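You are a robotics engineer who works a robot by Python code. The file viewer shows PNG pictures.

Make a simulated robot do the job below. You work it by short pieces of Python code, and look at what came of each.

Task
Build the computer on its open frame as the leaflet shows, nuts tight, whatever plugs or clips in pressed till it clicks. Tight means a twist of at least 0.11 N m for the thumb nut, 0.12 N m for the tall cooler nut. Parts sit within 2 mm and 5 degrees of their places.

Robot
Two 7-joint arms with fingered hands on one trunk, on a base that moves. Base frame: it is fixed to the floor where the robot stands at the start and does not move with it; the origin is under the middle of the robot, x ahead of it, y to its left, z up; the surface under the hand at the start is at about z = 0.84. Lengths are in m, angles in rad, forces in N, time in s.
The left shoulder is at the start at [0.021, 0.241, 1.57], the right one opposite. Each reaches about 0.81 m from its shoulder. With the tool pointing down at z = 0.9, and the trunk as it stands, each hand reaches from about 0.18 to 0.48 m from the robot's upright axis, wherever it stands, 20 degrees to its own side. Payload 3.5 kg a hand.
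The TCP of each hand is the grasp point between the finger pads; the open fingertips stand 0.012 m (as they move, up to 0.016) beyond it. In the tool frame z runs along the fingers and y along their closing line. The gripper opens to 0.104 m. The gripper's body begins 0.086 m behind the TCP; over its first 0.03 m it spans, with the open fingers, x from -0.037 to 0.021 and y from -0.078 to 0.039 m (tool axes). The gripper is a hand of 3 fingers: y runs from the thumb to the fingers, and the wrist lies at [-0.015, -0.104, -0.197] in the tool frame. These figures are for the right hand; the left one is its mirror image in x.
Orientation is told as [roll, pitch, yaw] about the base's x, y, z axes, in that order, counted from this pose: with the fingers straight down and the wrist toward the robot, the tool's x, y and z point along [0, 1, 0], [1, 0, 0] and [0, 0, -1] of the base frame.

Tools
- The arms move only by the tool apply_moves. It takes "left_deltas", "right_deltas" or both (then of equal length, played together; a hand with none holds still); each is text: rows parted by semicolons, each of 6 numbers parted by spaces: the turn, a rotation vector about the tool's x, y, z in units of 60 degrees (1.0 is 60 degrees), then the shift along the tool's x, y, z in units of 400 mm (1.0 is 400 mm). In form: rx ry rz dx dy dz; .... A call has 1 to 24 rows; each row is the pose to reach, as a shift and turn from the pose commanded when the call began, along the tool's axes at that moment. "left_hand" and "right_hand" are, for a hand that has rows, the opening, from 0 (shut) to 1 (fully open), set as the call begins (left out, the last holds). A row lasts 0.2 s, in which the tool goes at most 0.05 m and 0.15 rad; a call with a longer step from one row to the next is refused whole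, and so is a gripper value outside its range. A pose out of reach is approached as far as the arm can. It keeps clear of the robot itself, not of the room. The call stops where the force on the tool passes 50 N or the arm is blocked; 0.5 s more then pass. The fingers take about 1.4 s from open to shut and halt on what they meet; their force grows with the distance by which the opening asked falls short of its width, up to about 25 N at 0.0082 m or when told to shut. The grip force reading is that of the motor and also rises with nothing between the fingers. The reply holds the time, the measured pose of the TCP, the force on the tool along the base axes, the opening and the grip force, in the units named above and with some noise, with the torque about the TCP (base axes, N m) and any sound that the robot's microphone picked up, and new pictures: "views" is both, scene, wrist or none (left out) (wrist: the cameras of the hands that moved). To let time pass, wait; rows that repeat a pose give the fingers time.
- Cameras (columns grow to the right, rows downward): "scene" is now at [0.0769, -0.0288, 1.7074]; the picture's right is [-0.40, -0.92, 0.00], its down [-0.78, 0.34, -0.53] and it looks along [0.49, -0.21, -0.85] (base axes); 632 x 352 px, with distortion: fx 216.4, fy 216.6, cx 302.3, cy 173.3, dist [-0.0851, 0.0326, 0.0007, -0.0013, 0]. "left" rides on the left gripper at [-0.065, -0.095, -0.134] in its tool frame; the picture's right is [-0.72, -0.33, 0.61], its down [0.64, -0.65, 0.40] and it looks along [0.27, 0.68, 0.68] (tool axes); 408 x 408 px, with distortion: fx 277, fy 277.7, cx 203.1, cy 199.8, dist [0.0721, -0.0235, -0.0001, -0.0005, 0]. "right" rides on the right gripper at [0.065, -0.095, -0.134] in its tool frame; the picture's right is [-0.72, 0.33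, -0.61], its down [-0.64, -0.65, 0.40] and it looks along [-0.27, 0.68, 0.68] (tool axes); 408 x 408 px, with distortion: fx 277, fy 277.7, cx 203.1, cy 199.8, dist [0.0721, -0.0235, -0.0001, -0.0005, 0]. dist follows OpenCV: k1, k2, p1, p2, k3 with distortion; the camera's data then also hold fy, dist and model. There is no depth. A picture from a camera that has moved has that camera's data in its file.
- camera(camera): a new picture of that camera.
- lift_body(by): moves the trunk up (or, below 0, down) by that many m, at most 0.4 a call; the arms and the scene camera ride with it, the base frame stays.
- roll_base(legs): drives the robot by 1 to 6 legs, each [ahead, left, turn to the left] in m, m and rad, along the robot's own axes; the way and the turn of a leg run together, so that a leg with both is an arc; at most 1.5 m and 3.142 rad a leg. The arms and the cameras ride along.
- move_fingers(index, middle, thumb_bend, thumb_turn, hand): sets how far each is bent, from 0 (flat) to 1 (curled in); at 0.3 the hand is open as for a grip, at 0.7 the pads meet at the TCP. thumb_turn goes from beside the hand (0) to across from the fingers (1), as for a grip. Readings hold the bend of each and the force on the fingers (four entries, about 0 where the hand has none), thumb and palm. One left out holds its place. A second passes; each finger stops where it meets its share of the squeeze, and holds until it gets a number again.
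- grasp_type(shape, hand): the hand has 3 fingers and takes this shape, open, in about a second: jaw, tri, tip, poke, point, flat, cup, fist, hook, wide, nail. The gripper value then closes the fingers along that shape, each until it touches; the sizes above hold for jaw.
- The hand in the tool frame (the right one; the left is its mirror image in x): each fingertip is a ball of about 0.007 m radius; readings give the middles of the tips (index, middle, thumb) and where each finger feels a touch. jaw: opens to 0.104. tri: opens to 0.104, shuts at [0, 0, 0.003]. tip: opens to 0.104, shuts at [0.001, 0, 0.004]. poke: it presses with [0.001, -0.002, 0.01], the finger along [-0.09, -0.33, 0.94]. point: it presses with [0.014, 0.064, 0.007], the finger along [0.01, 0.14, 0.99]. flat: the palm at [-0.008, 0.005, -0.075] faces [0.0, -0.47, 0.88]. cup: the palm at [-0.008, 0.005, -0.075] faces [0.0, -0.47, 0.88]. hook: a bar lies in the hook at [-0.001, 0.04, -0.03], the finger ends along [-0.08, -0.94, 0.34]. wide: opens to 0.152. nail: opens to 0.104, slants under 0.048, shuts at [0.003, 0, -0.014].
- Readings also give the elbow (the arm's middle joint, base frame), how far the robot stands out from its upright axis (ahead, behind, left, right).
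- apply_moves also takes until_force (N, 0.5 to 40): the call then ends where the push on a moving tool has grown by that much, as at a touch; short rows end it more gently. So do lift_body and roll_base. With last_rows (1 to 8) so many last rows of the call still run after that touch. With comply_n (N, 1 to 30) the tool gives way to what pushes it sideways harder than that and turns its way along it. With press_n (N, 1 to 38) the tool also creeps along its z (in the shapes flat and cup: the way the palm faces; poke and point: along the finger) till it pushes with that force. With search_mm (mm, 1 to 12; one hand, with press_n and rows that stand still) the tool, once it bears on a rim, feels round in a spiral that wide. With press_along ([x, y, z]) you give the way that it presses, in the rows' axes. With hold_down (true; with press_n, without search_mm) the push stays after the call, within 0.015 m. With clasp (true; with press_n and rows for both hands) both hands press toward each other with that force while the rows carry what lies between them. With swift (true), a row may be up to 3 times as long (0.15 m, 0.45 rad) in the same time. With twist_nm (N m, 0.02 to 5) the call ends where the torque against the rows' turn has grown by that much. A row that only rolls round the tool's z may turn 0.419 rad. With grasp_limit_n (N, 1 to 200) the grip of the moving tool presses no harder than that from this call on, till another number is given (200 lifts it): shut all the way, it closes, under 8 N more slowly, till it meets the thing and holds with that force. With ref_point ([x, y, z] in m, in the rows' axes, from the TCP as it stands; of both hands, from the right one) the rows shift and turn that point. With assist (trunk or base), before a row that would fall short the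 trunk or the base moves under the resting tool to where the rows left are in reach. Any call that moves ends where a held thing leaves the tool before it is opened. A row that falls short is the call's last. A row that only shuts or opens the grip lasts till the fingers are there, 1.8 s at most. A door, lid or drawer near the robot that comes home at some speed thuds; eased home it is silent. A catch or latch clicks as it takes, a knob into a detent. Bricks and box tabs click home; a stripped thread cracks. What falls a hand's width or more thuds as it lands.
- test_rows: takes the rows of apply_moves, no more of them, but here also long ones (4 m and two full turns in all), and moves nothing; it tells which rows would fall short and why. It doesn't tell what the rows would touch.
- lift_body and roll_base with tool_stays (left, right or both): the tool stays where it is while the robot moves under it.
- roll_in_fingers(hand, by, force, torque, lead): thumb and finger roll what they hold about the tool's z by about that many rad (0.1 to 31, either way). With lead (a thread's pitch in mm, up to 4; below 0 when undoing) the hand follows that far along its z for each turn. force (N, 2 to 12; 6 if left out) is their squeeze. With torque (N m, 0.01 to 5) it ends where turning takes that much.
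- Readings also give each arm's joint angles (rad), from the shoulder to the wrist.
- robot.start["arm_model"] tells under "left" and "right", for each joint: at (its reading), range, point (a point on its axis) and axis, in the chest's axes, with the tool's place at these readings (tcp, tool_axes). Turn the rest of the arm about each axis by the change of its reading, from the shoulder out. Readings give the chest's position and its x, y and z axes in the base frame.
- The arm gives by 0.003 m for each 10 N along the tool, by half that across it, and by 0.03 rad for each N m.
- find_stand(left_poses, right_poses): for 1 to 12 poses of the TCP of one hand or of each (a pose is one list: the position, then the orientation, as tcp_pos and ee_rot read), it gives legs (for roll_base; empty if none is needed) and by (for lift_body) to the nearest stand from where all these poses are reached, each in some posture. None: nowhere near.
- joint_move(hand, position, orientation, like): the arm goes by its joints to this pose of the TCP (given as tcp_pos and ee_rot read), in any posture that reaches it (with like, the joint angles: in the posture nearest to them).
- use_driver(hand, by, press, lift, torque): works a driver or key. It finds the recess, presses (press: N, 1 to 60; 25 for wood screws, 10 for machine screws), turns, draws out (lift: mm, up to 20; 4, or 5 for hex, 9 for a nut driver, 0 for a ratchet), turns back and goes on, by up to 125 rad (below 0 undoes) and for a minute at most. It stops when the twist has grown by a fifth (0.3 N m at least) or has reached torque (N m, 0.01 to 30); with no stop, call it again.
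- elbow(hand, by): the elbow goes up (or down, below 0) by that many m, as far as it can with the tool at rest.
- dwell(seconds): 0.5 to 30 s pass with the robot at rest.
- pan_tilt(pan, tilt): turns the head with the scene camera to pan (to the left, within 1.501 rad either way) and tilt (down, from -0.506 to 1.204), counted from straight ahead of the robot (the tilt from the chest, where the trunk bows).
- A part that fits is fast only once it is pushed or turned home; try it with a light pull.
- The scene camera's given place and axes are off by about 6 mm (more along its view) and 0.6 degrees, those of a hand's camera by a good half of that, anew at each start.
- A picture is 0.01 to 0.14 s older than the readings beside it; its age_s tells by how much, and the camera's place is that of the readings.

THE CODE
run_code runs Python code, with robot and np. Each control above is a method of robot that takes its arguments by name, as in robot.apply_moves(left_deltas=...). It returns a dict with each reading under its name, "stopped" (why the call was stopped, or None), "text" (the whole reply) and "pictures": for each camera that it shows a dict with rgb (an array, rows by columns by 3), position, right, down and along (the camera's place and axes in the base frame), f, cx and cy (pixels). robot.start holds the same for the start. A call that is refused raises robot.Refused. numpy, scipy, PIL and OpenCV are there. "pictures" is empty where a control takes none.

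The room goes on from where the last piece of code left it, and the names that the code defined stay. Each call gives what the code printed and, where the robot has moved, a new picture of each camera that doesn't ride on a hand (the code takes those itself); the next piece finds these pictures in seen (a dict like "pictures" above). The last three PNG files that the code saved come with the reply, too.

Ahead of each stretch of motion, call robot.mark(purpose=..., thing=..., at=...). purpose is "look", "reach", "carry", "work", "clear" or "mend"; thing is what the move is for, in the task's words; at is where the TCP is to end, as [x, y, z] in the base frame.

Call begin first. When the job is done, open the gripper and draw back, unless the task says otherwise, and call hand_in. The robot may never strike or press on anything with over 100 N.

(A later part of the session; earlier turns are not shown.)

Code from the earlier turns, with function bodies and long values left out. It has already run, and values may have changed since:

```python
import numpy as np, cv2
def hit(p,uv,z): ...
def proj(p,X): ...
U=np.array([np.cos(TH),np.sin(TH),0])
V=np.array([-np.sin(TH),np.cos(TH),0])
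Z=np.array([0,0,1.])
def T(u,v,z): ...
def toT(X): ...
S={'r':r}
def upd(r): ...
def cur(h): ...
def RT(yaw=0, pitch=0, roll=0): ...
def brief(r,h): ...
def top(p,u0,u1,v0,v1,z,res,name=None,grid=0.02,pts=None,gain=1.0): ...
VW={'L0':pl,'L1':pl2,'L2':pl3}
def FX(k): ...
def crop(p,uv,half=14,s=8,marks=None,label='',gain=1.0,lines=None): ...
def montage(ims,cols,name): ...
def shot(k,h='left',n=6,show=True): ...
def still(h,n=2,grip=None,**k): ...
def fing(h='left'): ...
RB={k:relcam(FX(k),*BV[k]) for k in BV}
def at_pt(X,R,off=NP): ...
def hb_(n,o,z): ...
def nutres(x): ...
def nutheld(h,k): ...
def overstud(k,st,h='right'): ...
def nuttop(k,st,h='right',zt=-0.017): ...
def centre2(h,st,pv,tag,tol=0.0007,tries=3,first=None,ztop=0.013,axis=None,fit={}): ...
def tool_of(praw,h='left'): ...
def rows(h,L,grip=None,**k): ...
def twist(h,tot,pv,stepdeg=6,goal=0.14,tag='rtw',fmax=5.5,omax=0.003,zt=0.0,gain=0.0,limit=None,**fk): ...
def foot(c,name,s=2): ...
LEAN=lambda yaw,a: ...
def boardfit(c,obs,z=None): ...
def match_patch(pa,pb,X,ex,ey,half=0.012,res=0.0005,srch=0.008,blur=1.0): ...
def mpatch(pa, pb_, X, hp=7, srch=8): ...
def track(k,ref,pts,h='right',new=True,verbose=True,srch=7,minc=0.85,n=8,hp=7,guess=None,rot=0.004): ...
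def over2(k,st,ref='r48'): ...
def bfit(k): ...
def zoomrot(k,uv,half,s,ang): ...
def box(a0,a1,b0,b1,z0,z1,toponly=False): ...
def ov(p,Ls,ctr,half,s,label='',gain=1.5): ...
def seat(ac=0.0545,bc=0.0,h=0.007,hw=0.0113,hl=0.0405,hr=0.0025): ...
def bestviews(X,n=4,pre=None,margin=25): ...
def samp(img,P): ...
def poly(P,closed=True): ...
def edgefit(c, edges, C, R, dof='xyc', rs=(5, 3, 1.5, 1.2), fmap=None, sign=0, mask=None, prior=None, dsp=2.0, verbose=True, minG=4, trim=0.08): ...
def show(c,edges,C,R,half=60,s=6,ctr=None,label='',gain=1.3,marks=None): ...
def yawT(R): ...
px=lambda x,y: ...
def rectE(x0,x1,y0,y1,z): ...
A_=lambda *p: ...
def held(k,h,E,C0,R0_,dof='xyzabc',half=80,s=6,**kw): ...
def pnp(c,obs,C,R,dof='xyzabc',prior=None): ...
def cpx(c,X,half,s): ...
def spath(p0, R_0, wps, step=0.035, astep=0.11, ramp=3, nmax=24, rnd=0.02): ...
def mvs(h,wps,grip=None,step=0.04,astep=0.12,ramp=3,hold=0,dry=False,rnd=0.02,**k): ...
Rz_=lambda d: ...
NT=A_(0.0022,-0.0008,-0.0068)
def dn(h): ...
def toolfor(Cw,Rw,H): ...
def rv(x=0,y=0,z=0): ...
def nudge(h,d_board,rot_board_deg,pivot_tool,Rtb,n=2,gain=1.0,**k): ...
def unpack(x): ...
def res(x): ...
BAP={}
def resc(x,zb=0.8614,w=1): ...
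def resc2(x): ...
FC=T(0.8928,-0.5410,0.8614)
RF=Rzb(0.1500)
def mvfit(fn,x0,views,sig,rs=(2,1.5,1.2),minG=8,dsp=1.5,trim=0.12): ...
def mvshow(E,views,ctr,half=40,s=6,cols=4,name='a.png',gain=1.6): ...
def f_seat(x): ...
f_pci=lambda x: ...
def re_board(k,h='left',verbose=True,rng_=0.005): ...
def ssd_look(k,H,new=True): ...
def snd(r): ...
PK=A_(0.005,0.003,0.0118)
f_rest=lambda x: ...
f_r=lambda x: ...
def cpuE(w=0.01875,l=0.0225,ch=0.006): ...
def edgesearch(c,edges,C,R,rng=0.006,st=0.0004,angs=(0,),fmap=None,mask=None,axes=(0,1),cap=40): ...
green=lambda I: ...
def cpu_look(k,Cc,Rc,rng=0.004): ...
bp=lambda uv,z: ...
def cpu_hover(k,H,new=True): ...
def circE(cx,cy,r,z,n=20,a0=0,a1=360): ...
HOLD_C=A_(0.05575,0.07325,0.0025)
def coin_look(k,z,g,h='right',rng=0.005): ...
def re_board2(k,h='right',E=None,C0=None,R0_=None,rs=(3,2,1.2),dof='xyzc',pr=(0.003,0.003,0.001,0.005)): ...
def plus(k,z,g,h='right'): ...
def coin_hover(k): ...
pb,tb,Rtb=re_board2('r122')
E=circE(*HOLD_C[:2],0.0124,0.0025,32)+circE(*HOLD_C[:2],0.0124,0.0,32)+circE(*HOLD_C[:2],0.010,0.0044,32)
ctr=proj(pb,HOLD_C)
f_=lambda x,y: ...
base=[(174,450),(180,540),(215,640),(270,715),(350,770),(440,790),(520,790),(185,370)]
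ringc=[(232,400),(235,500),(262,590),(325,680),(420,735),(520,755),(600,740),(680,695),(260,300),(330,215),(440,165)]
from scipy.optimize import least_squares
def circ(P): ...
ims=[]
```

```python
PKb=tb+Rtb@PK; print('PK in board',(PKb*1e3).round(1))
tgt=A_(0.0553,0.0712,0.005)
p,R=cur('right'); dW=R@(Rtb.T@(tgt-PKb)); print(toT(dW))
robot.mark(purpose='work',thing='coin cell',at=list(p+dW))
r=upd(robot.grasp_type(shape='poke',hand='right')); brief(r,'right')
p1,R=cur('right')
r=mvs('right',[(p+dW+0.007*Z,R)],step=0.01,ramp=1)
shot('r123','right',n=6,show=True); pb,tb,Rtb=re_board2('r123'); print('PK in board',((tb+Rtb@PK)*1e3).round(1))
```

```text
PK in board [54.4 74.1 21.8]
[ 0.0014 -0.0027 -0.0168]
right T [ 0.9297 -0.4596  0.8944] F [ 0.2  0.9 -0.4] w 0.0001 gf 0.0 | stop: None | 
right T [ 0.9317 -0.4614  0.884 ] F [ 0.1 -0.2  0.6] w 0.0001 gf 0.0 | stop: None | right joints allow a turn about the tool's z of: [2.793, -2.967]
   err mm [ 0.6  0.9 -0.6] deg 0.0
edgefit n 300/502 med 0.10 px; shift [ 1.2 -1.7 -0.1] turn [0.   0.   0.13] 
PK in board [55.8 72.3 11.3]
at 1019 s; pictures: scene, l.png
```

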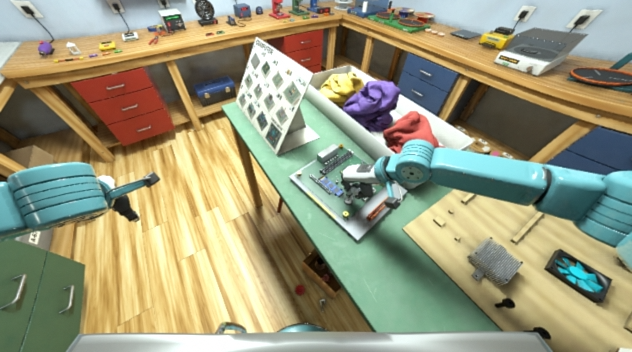

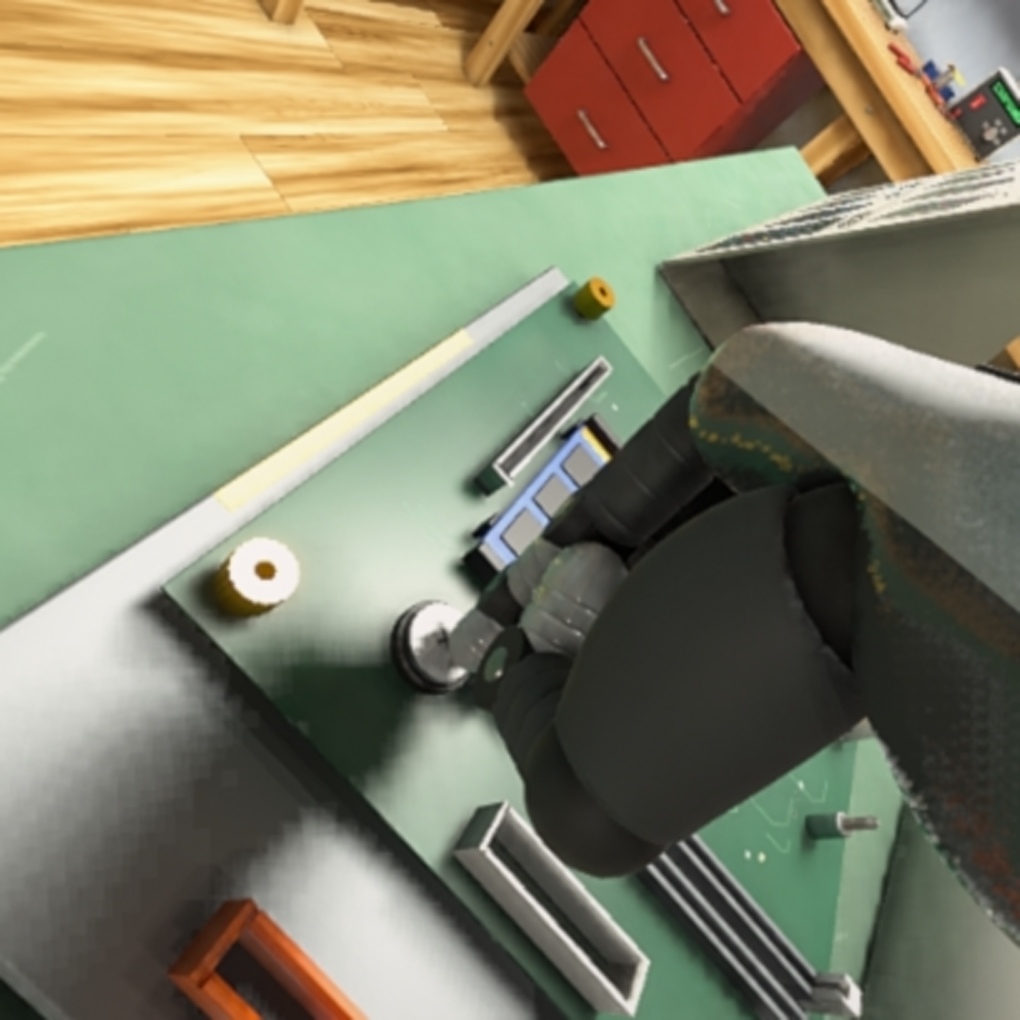

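```python
r=still('right',n=8,press_n=3,press_along=dn('right')); print(snd(r)); fing('right')
shot('r124','right',n=6,show=False); pb,tb,Rtb=re_board2('r124'); print('PK in board',((tb+Rtb@PK)*1e3).round(1), 'by kin',(RF.T@(cur('right')[0]+cur('right')[1]@PK-FC)*1e3).round(1))
montage([crop(RB[k],proj(RB[k],HOLD_C),26,12,gain=1.8,label=k) for k in ('r122','r123','r124')],3,'m.png')
```

```text
right T [ 0.932  -0.4609  0.8783] F [-0.1 -0.   4.3] w 0.0001 gf 0.0 | stop: None | right joints allow a turn about the tool's z of: [2.793, -2.793] / heard: snap
['heard: snap']
  tips [[0.0016, -0.0008, 0.0027], [-0.0096, -0.0038, -0.0472], [0.0062, -0.0034, -0.0416]] forces [3.3, 0.0, 0.1, 0.0, 0.0, 0.0] torque [ 0.01 -0.01 -0.01]
edgefit n 302/502 med 0.07 px; shift [ 1.5 -0.6  0.1] turn [0.   0.   0.13] 
PK in board [55.6 72.   5.6] by kin [56.5 71.5  5.1]
at 1021 s; pictures: scene, m.png
```

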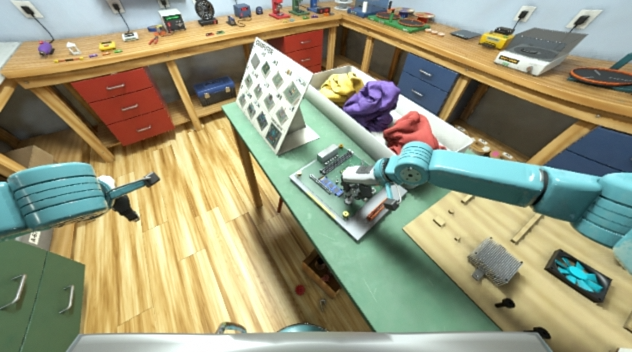

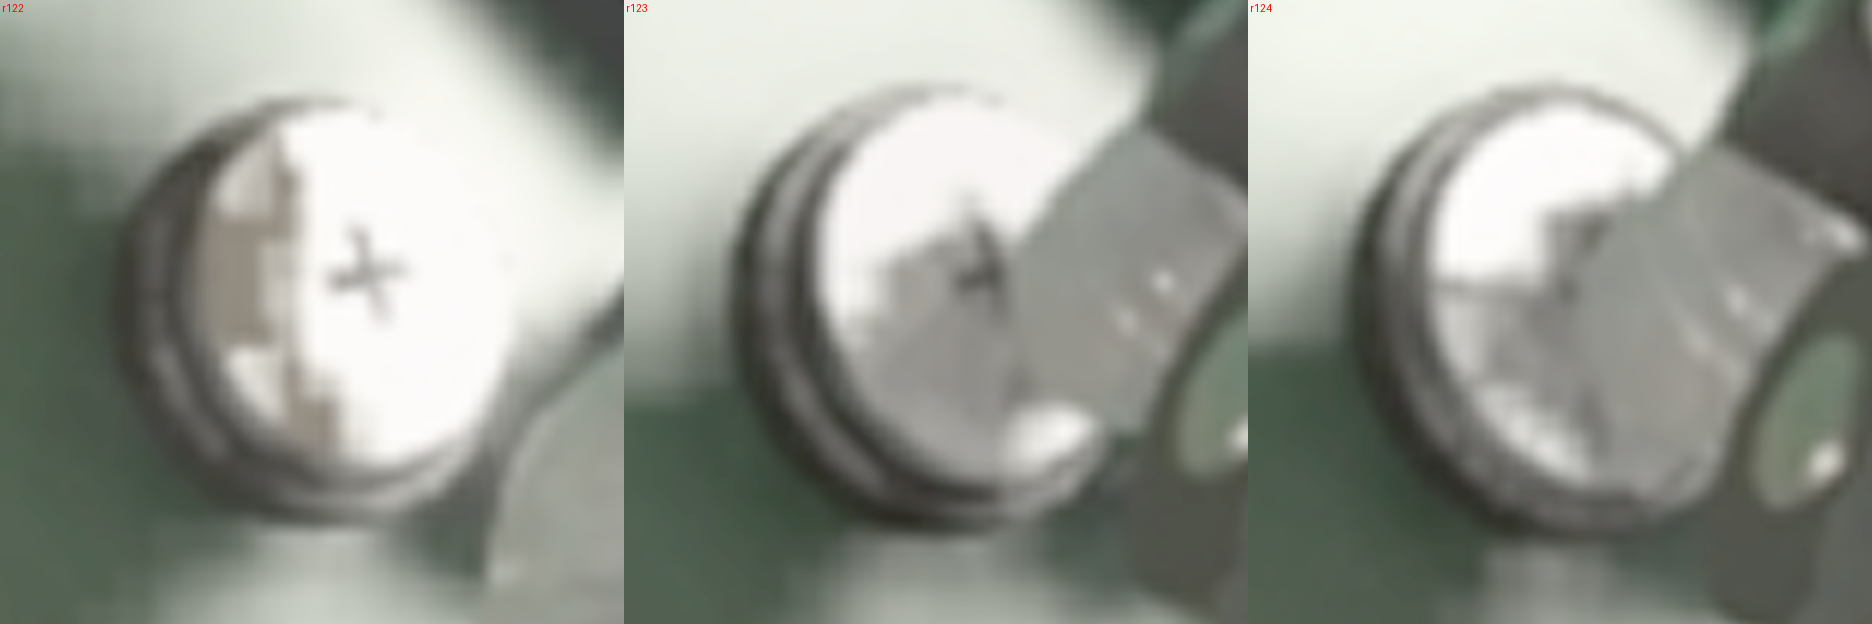

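```python
r=still('right',n=5,press_n=10,press_along=dn('right')); print(snd(r)); fing('right')
print('by kin',(RF.T@(cur('right')[0]+cur('right')[1]@PK-FC)*1e3).round(1))
print([k for k in S.keys()])
```

```text
right T [ 0.9321 -0.4605  0.877 ] F [0.4 1.6 9.4] w 0.0001 gf 0.1 | stop: None | right joints allow a turn about the tool's z of: [2.793, -2.793]
[]
  tips [[0.0016, -0.0008, 0.0027], [-0.0096, -0.0038, -0.0472], [0.0062, -0.0034, -0.0416]] forces [9.8, 0.1, 0.1, 0.1, 0.1, 0.1] torque [ 0.03 -0.05 -0.01]
by kin [56.7 71.8  3.8]
['r']
at 1022 s; pictures: scene
```

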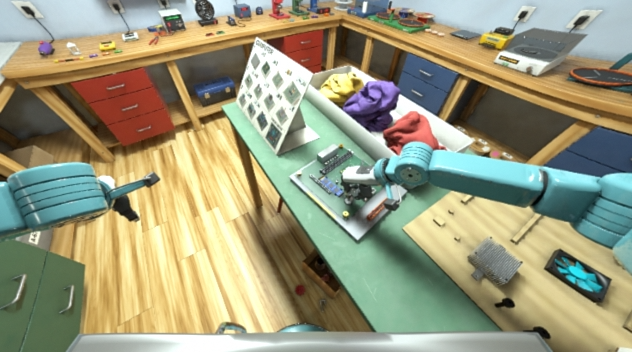

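```python
HEARD=[(1021,'snap coin')]
def upd(r):
    if 'left_tcp_pos' in r: S['r']=r
    for l in r.get('text','').split('\n'):
        if l.startswith('heard') or 'heard:' in l:
            HEARD.append((r.get('time'),l)); print('   >>>>',l)
    return r
print(bestviews(T(0.54,0.11,0.86),10))
```

```text
[(np.float64(0.16298333744321067), 'r44', array([ 52.1604, 260.525 ])), (np.float64(0.16375141107611718), 'r43', array([ 48.6052, 262.3403])), (np.float64(0.16784002682076055), 'r42', array([ 52.8942, 260.7058])), (np.float64(0.1897900499560884), 'r45', array([ 49.2022, 281.1723])), (np.float64(0.19748398519641328), 'r16', array([148.6721,  71.3422])), (np.float64(0.1976755814476544), 'r41', array([ 35.6001, 272.4055])), (np.float64(0.1978958083751085), 'r15', array([146.5807,  69.4084])), (np.float64(0.19809634132979664), 'r14', array([137.6547,  79.3513])), (np.float64(0.2096551626215788), 'r17', array([132.9352,  96.8803])), (np.float64(0.23923182881733823), 'r13', array([109.7895, 126.4511])), (np.float64(0.2850242753707948), 'r96', array([186.6728, 213.2022])), (np.float64(0.5243461496858479), 'B3', array([133.8175,  57.5678])), (np.float64(0.5264762247168697), 'B4', array([139.783 ,  62.5286])), (np.float64(0.5300348146034051), 'B9', array([131.0762,  73.4091])), (np.float64(0.5347051483037832), 'B5', array([161.9889,  77.9501])), (np.float64(0.538169676900397), 'B2', array([154.7417,  73.7216])), (np.float64(0.5398470109236718), 'B1', array([160.39 ,  80.403])), (np.float64(0.5436974405012094), 'B8', array([178.6741,  89.5912])), (np.float64(0.5437230867988353), 't', array([178.6822,  89.6718])), (np.float64(0.5438006361681064), 'B6', array([178.6467,  89.5912])), (np.float64(0.5438006361681064), 'B7', array([178.6467,  89.5912])), (np.float64(0.5544574552475733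), 'N24', array([261.3893,  67.0361])), (np.float64(0.5563001680880364), 'N23', array([263.1316,  67.4508])), (np.float64(0.5594577796158781), 'N19', array([259.915 ,  75.4327])), (np.float64(0.5598453196903246), 'N20', array([259.7379,  76.0652])), (np.float64(0.5651943918981385), 'N12', array([251.1502,  96.974 ])), (np.float64(0.565925713033925), 'N13', array([251.5275,  96.7024])), (np.float64(0.6100944968305931), 'r0', array([ 80.6936, 128.2549])), (np.float64(1.6557268254793531), 'L2', array([88.4795, 69.9869]))]
at 1022 s; pictures: none, as the robot has not moved
```

```python
zoomrot('R4',(342,160),90,10,-33).save('a.png')
HS0=T(0.54,0.11,0.858)
ks=['r42','r45','r16','r17','r13','r96']
montage([crop(FX(k),proj(FX(k),HS0),80,4,gain=1.4,label=k) for k in ks],3,'m.png')
```

```text
at 1022 s; pictures: a.png, m.png
```

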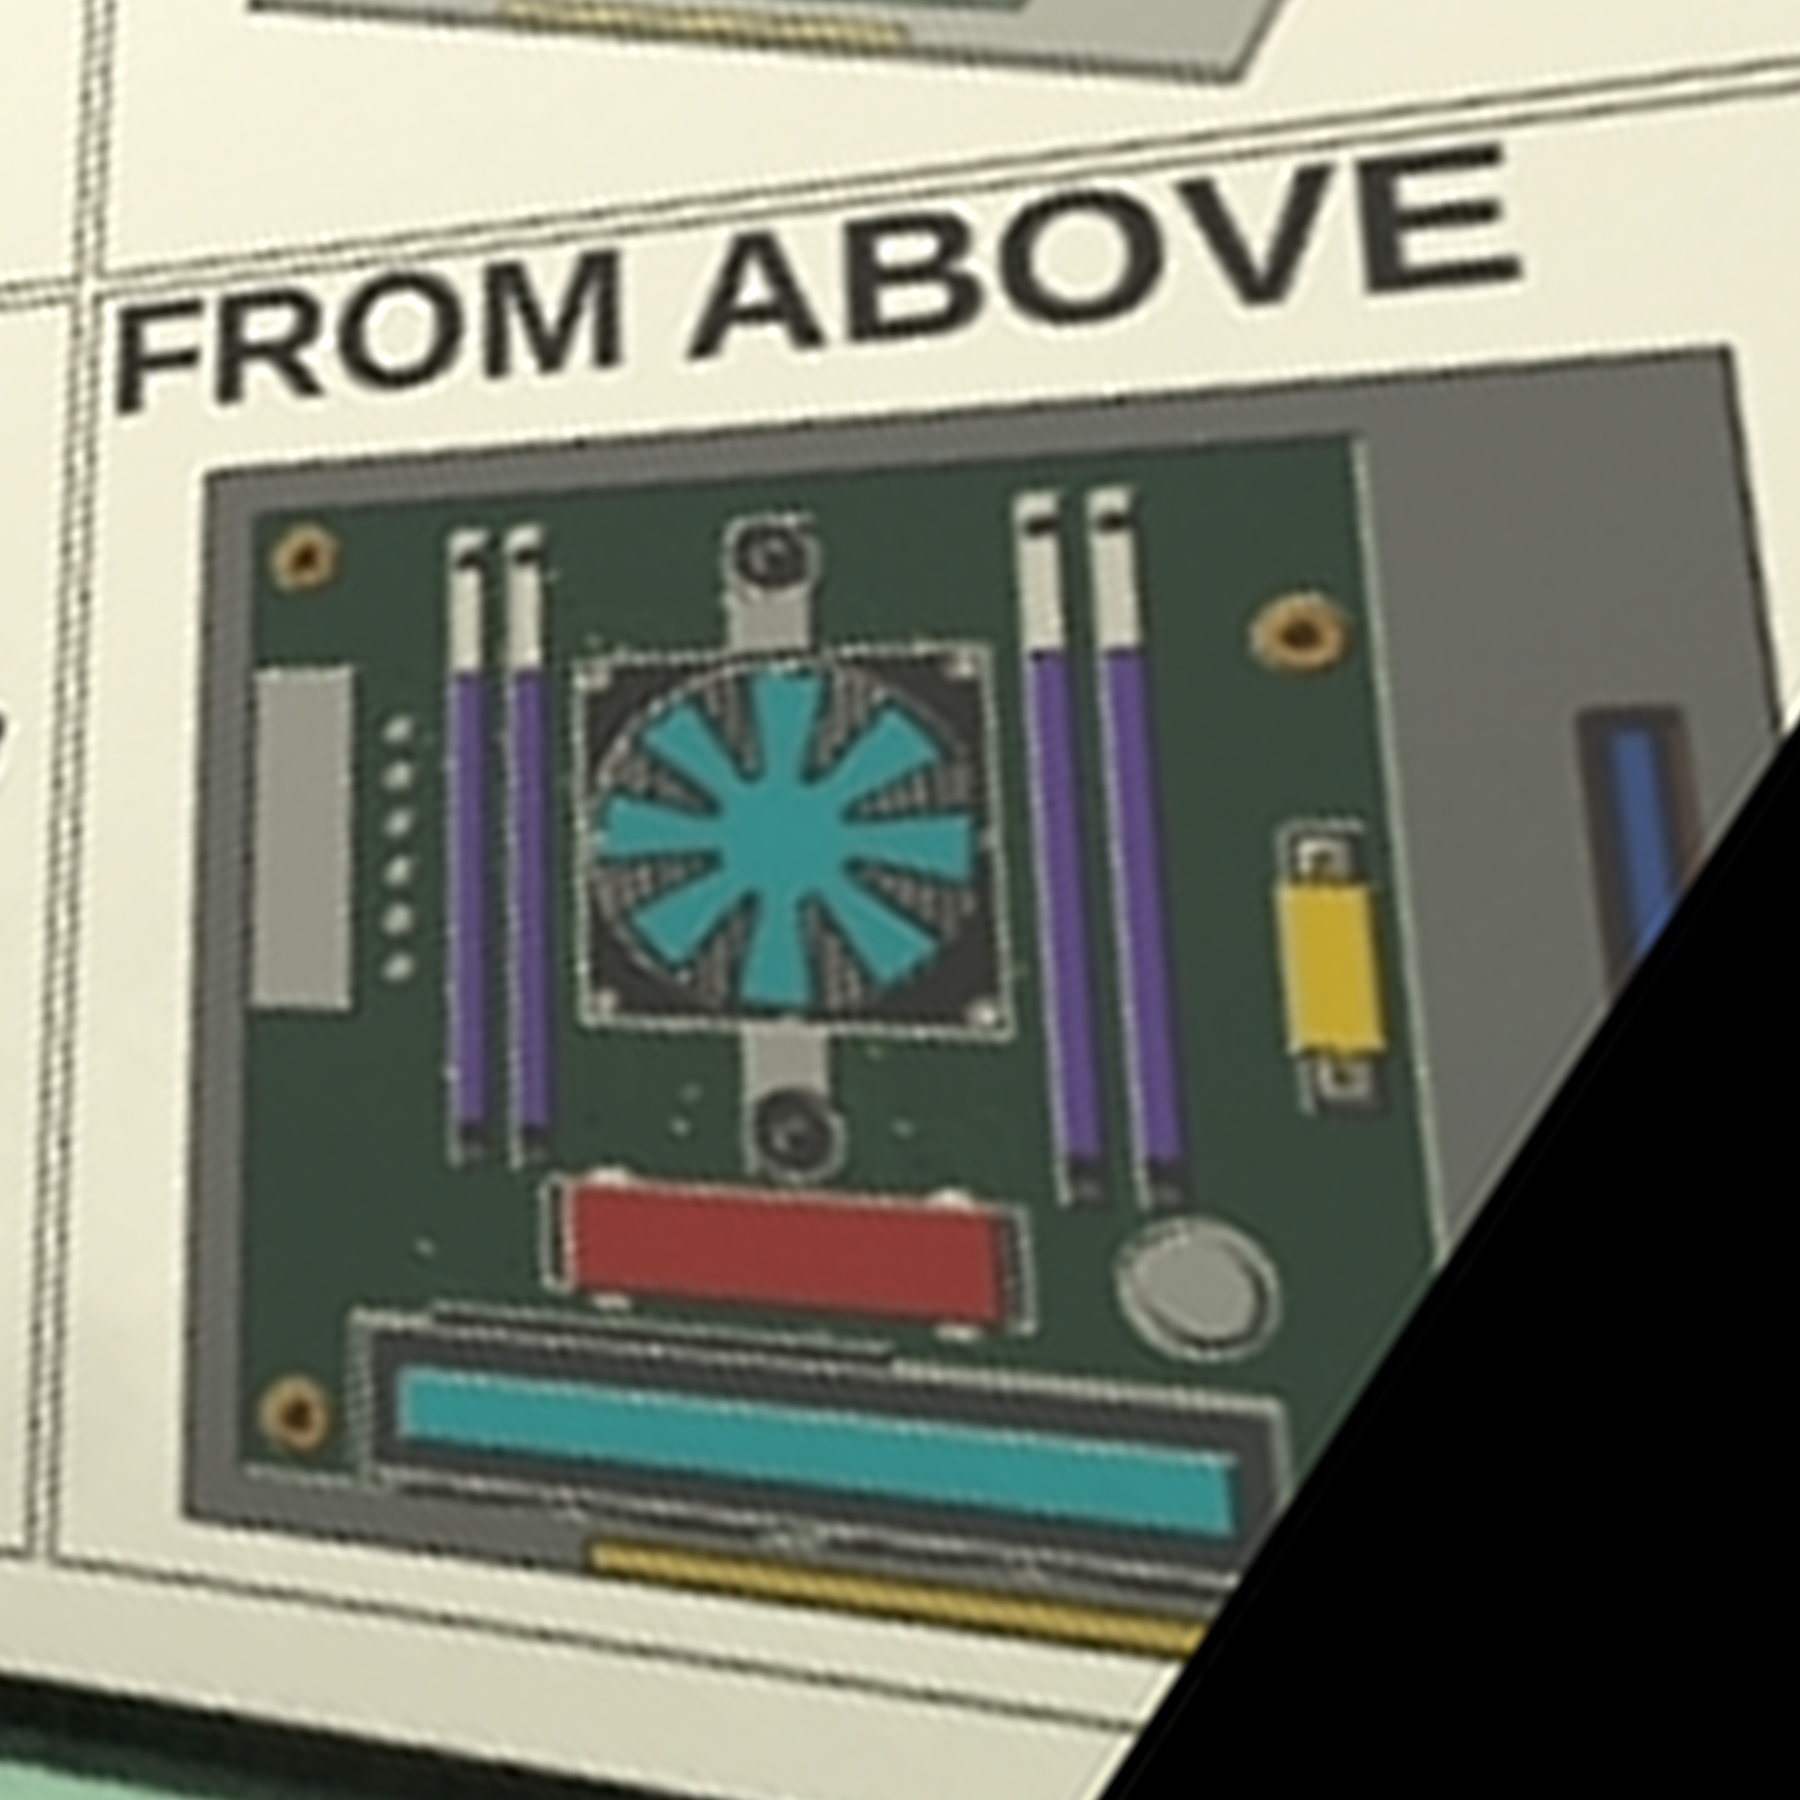

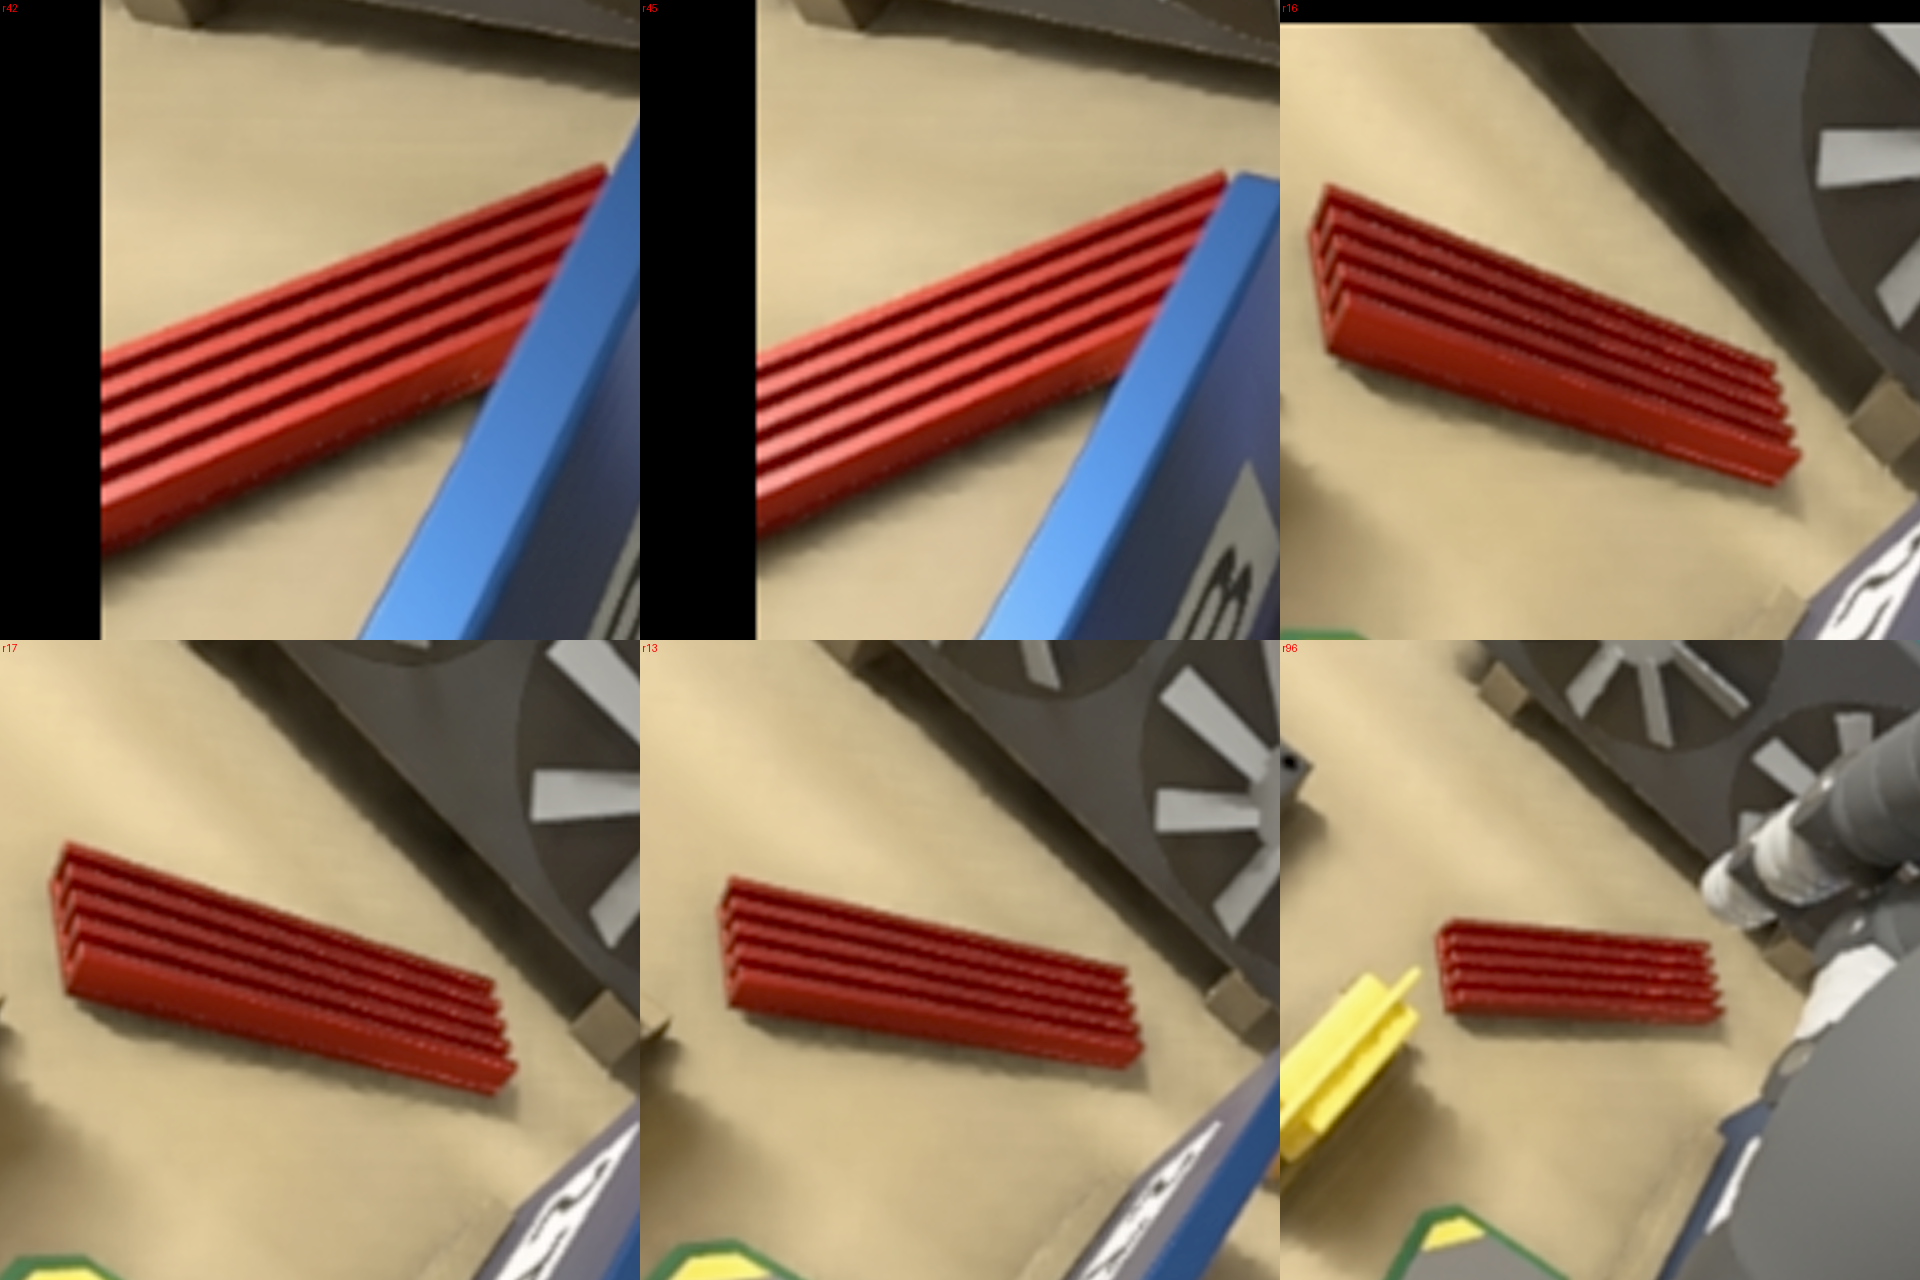

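```python
def cp(k,X,half,s,x,y):
    uv=proj(FX(k),X); return (uv[0]-half+(x+.5)/s,uv[1]-half+(y+.5)/s)
obs={'r16':[((-1,1,1),(48,186)),((-1,-1,1),(69,294)),((-1,-1,0),(50,351)),((-1,1,0),(31,233)),((1,1,1),(494,363)),((1,-1,1),(521,452)),((1,-1,0),(495,487))],
'r13':[((-1,1,1),(91,238)),((-1,-1,1),(104,328)),((-1,-1,0),(90,365)),((-1,1,0),(79,268)),((1,1,1),(486,327)),((1,-1,1),(503,403)),((1,-1,0),(486,429))],
'r17':[((-1,1,1),(68,203)),((-1,-1,1),(86,304)),((-1,-1,0),(68,354)),((-1,1,0),(52,243)),((1,1,1),(493,341)),((1,-1,1),(517,425)),((1,-1,0),(493,457))],
'r96':[((-1,1,1),(170,279)),((-1,-1,0),(167,372)),((1,1,1),(429,303)),((1,-1,1),(444,371))],
'r42':[((1,1,1),(604,163))]}
def hsP(x,s):
    d=np.cos(x[2])*U+np.sin(x[2])*V; n=np.cross(Z,d)
    return T(x[0],x[1],x[6])+d*s[0]*x[3]/2+n*s[1]*x[4]/2+Z*s[2]*x[5]
def f(x): return np.concatenate([proj(FX(k),hsP(x,s))-cp(k,HS0,80,4,*p) for k in obs for s,p in obs[k]]+[[(x[6]-0.8455)*1000]])
o=least_squares(f,[0.54,0.11,2.3,0.08,0.022,0.011,0.8455]); print(o.x.round(4),np.degrees(o.x[2]),o.fun.round(1))
HSX=o.x
ims=[top(FX(k),0.44,0.68,0.0,0.22,z,0.00035,gain=1.3) for k,z in (('r96',0.857),('r13',0.857),('r97',0.857))]
montage(ims,3,'m.png')
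```

```text
[0.5392 0.1111 2.3096 0.0788 0.0204 0.0096 0.8459] 132.32787340598347 [ 1.  -1.4  0.5  0.5 -0.3 -1.3  0.2  0.1  0.6 -0.5  0.3 -0.4 -0.8 -1.   0.5 -0.8 -0.2  0.9 -0.1 -0.7  0.3 -0.1  0.1 -0.1  0.2  0.2 -0.7 -0.7 -0.2  0.6 -1.
  2.6 -1.   0.3 -0.4  1.5  0.2  0.8 -0.2  1.1 -0.8  0.   1.  -0.8 -0.1 -0.8  0.6 -0.3  0.7 -0.7  0.3  0.2  0.4]
at 1022 s; pictures: m.png
```

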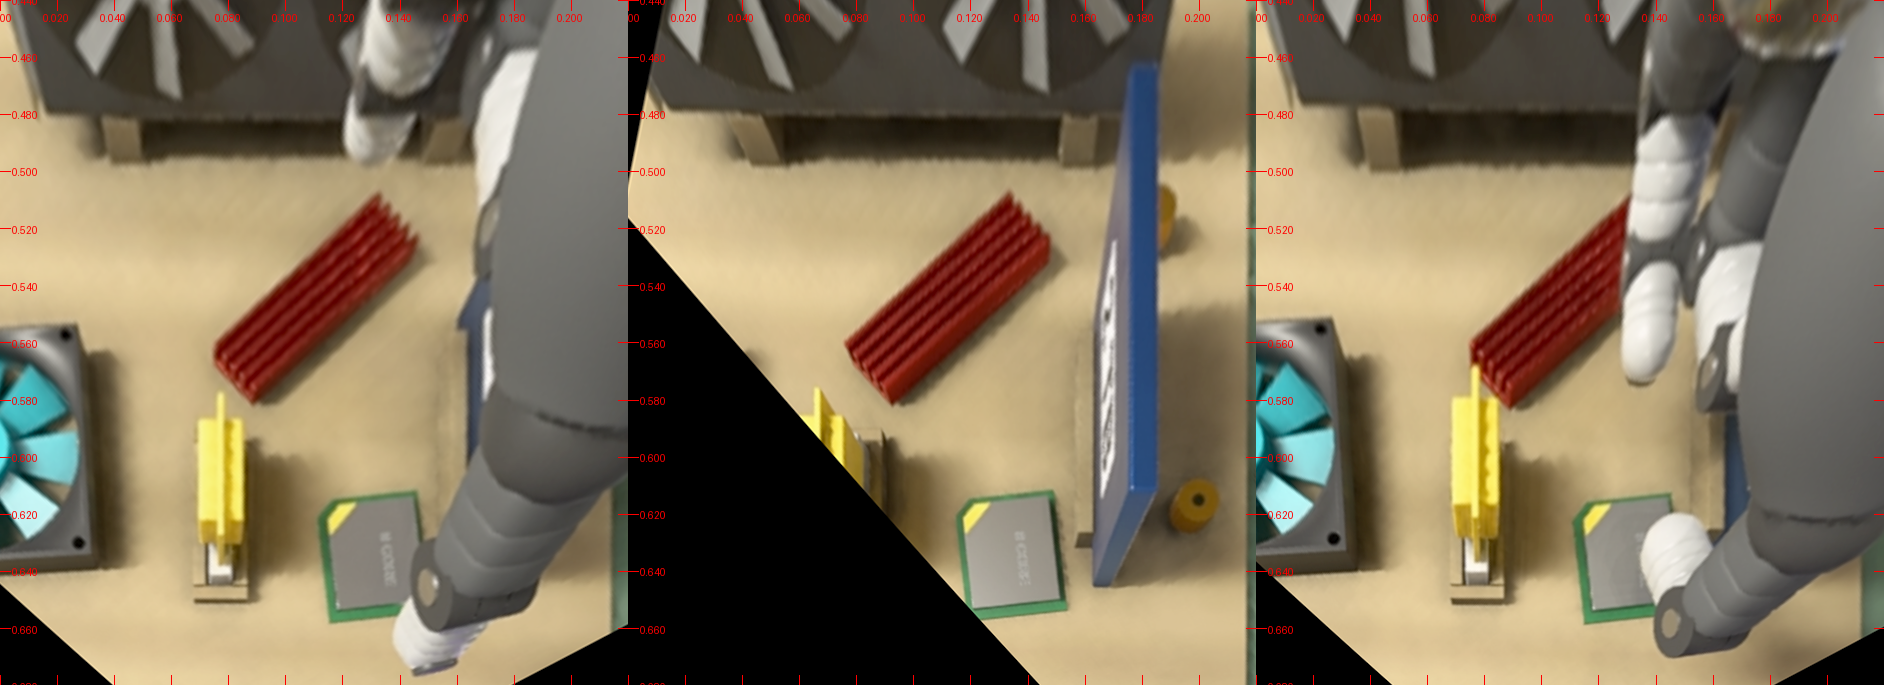

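```python
p,R=cur('right')
robot.mark(purpose='clear',thing='coin cell',at=list(p+0.045*Z))
r=mvs('right',[(p+0.045*Z,R)],step=0.025,ramp=1)
r=upd(robot.grasp_type(shape='nail',hand='right')); brief(r,'right')
shot('r125','right',n=8,show=True); pb,tb,Rtb=re_board2('r125')
E=circE(*HOLD_C[:2],0.0124,0.0025,32)+circE(*HOLD_C[:2],0.010,0.0044,32)
montage([crop(pb,proj(pb,HOLD_C),26,14,gain=1.6),show(pb,E,np.zeros(3),np.eye(3),26,14,ctr=HOLD_C,gain=1.6)],2,'m.png')
dH=np.cos(HSX[2])*U+np.sin(HSX[2])*V
HSC=T(HSX[0],HSX[1],0.8505)
Rh=LEAN(42.3,-4); Ph=HSC-dH*0.012
ph,_=at_pt(Ph,Rh,NT); print(toT(ph))
print(mvs('right',[(T(0.90,-0.42,0.945),RT(100)),(T(0.78,-0.26,0.95),RT(80)),(T(0.66,-0.04,0.95),RT(58)),(ph+0.10*Z+0.01*U-0.012*V,Rh),(ph+0.045*Z,Rh)],dry=True,step=0.048))
```

```text
right T [ 0.9313 -0.4582  0.9185] F [-0.7  0.2  0.4] w 0.0001 gf 0.1 | stop: None | right joints allow a turn about the tool's z of: [2.793, -2.967]
   err mm [-0.8  2.3 -3.5] deg 0.36
right T [ 0.9312 -0.4585  0.9185] F [-0.7 -0.   0. ] w 0.0973 gf 0.0 | stop: None | 
edgefit n 299/466 med 0.10 px; shift [ 1.4 -1.3  0.1] turn [0.   0.   0.06] 
[0.5449 0.1037 0.8439]
rows 18 max step 0.048 0.096 every row is in reach
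True
at 1024 s; pictures: scene, l.png, m.png
```

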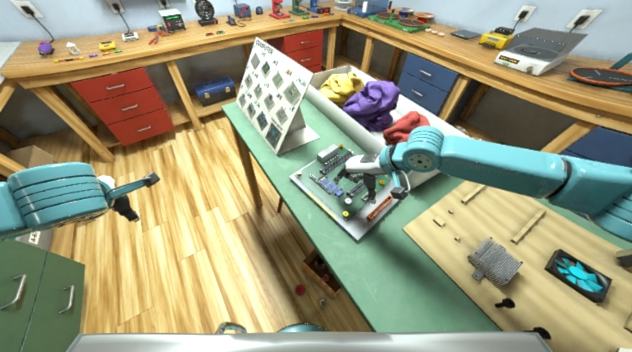

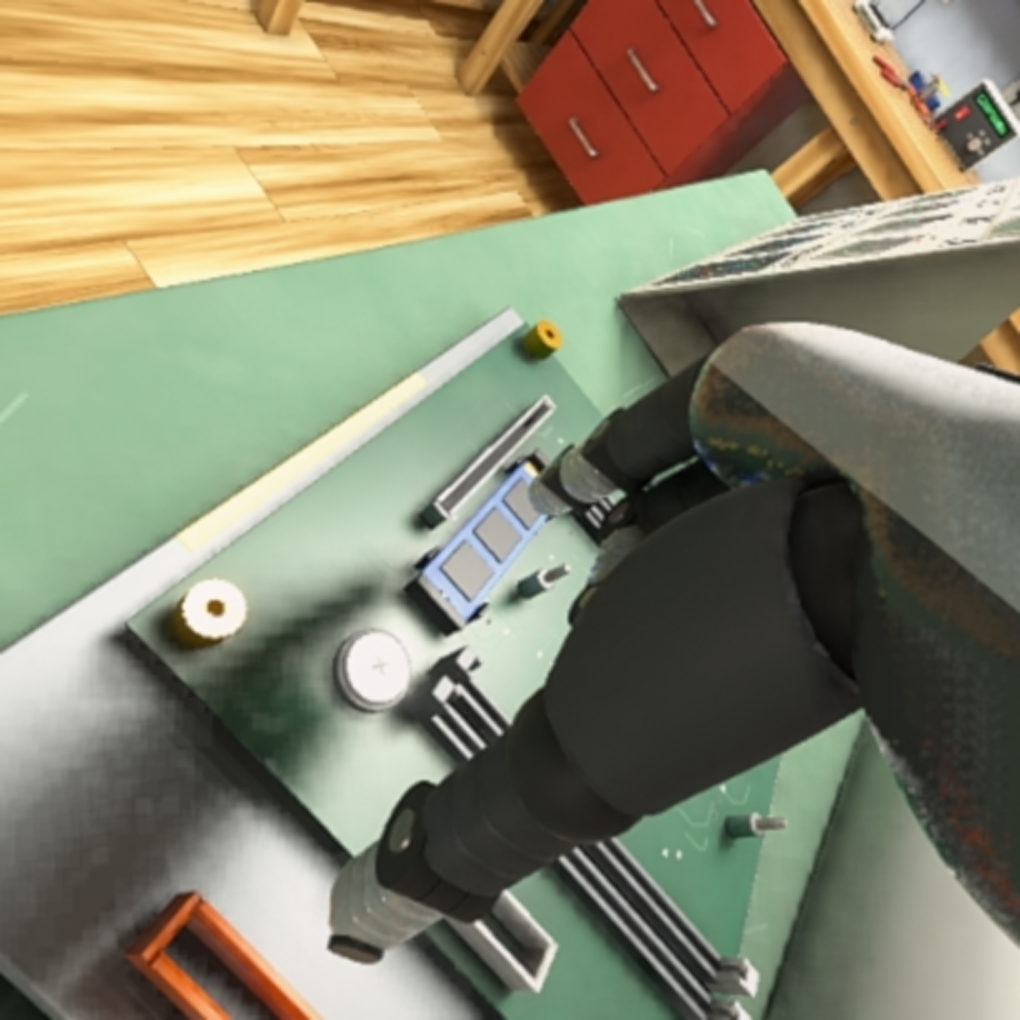

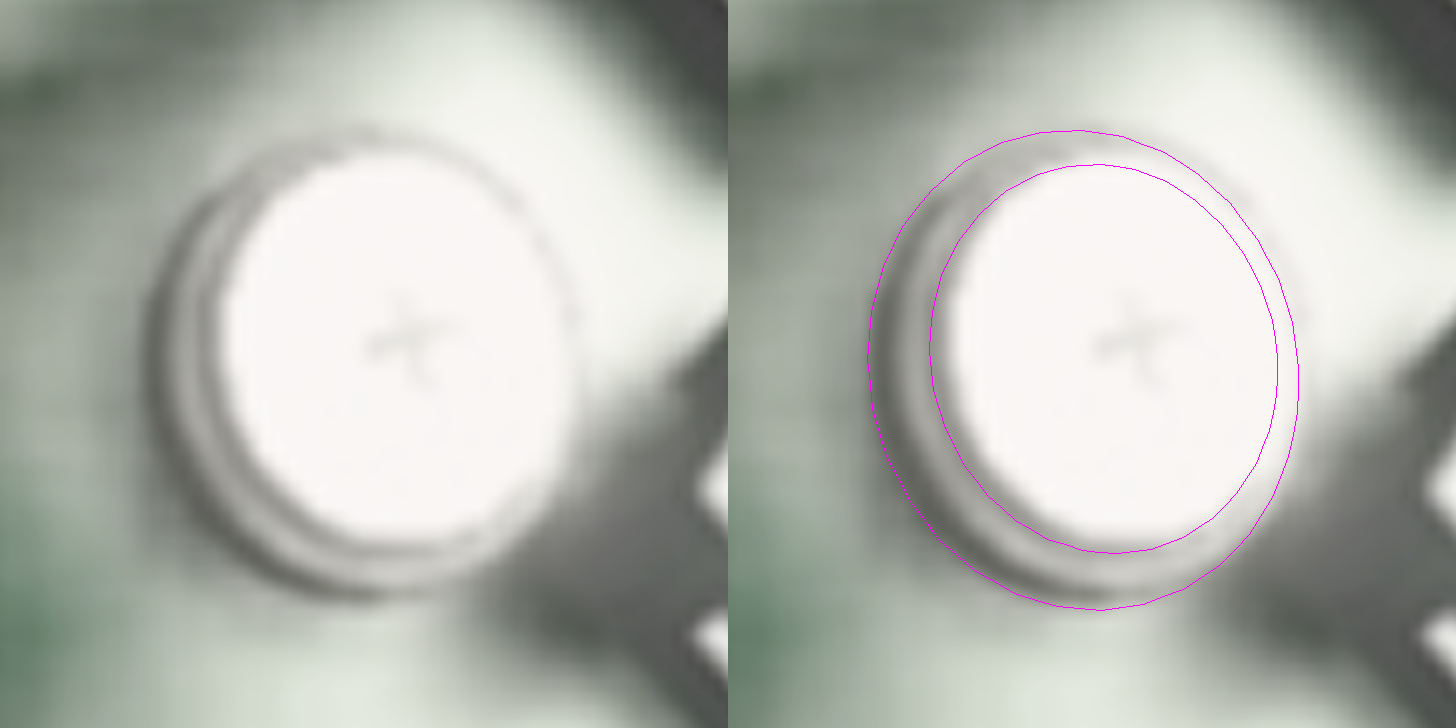

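```python
robot.mark(purpose='reach',thing='heat sink',at=list(ph))
r=mvs('right',[(T(0.90,-0.42,0.945),RT(100)),(T(0.78,-0.26,0.95),RT(80)),(T(0.66,-0.04,0.95),RT(58)),(ph+0.095*Z+0.02*U-0.025*V,Rh),(ph+0.055*Z+0.004*U-0.004*V,Rh)],step=0.048,grip=0.36)
shot('r126','right',n=8)
fing('right')
```

```text
right T [0.5488 0.0973 0.9007] F [-0.   0.3  0. ] w 0.0371 gf 0.1 | stop: None | right joints allow a turn about the tool's z of: [0.175, -0.524]
   err mm [-0.1 -2.4  1.8] deg 0.16
  tips [[0.0016, 0.0259, -0.0138], [-0.0096, -0.0038, -0.0472], [0.0003, -0.0271, -0.015]] forces [0.0, 0.0, 0.0, 0.0, 0.1, 0.0] torque [0.02 0.02 0.03]
at 1028 s; pictures: scene, l.png
```

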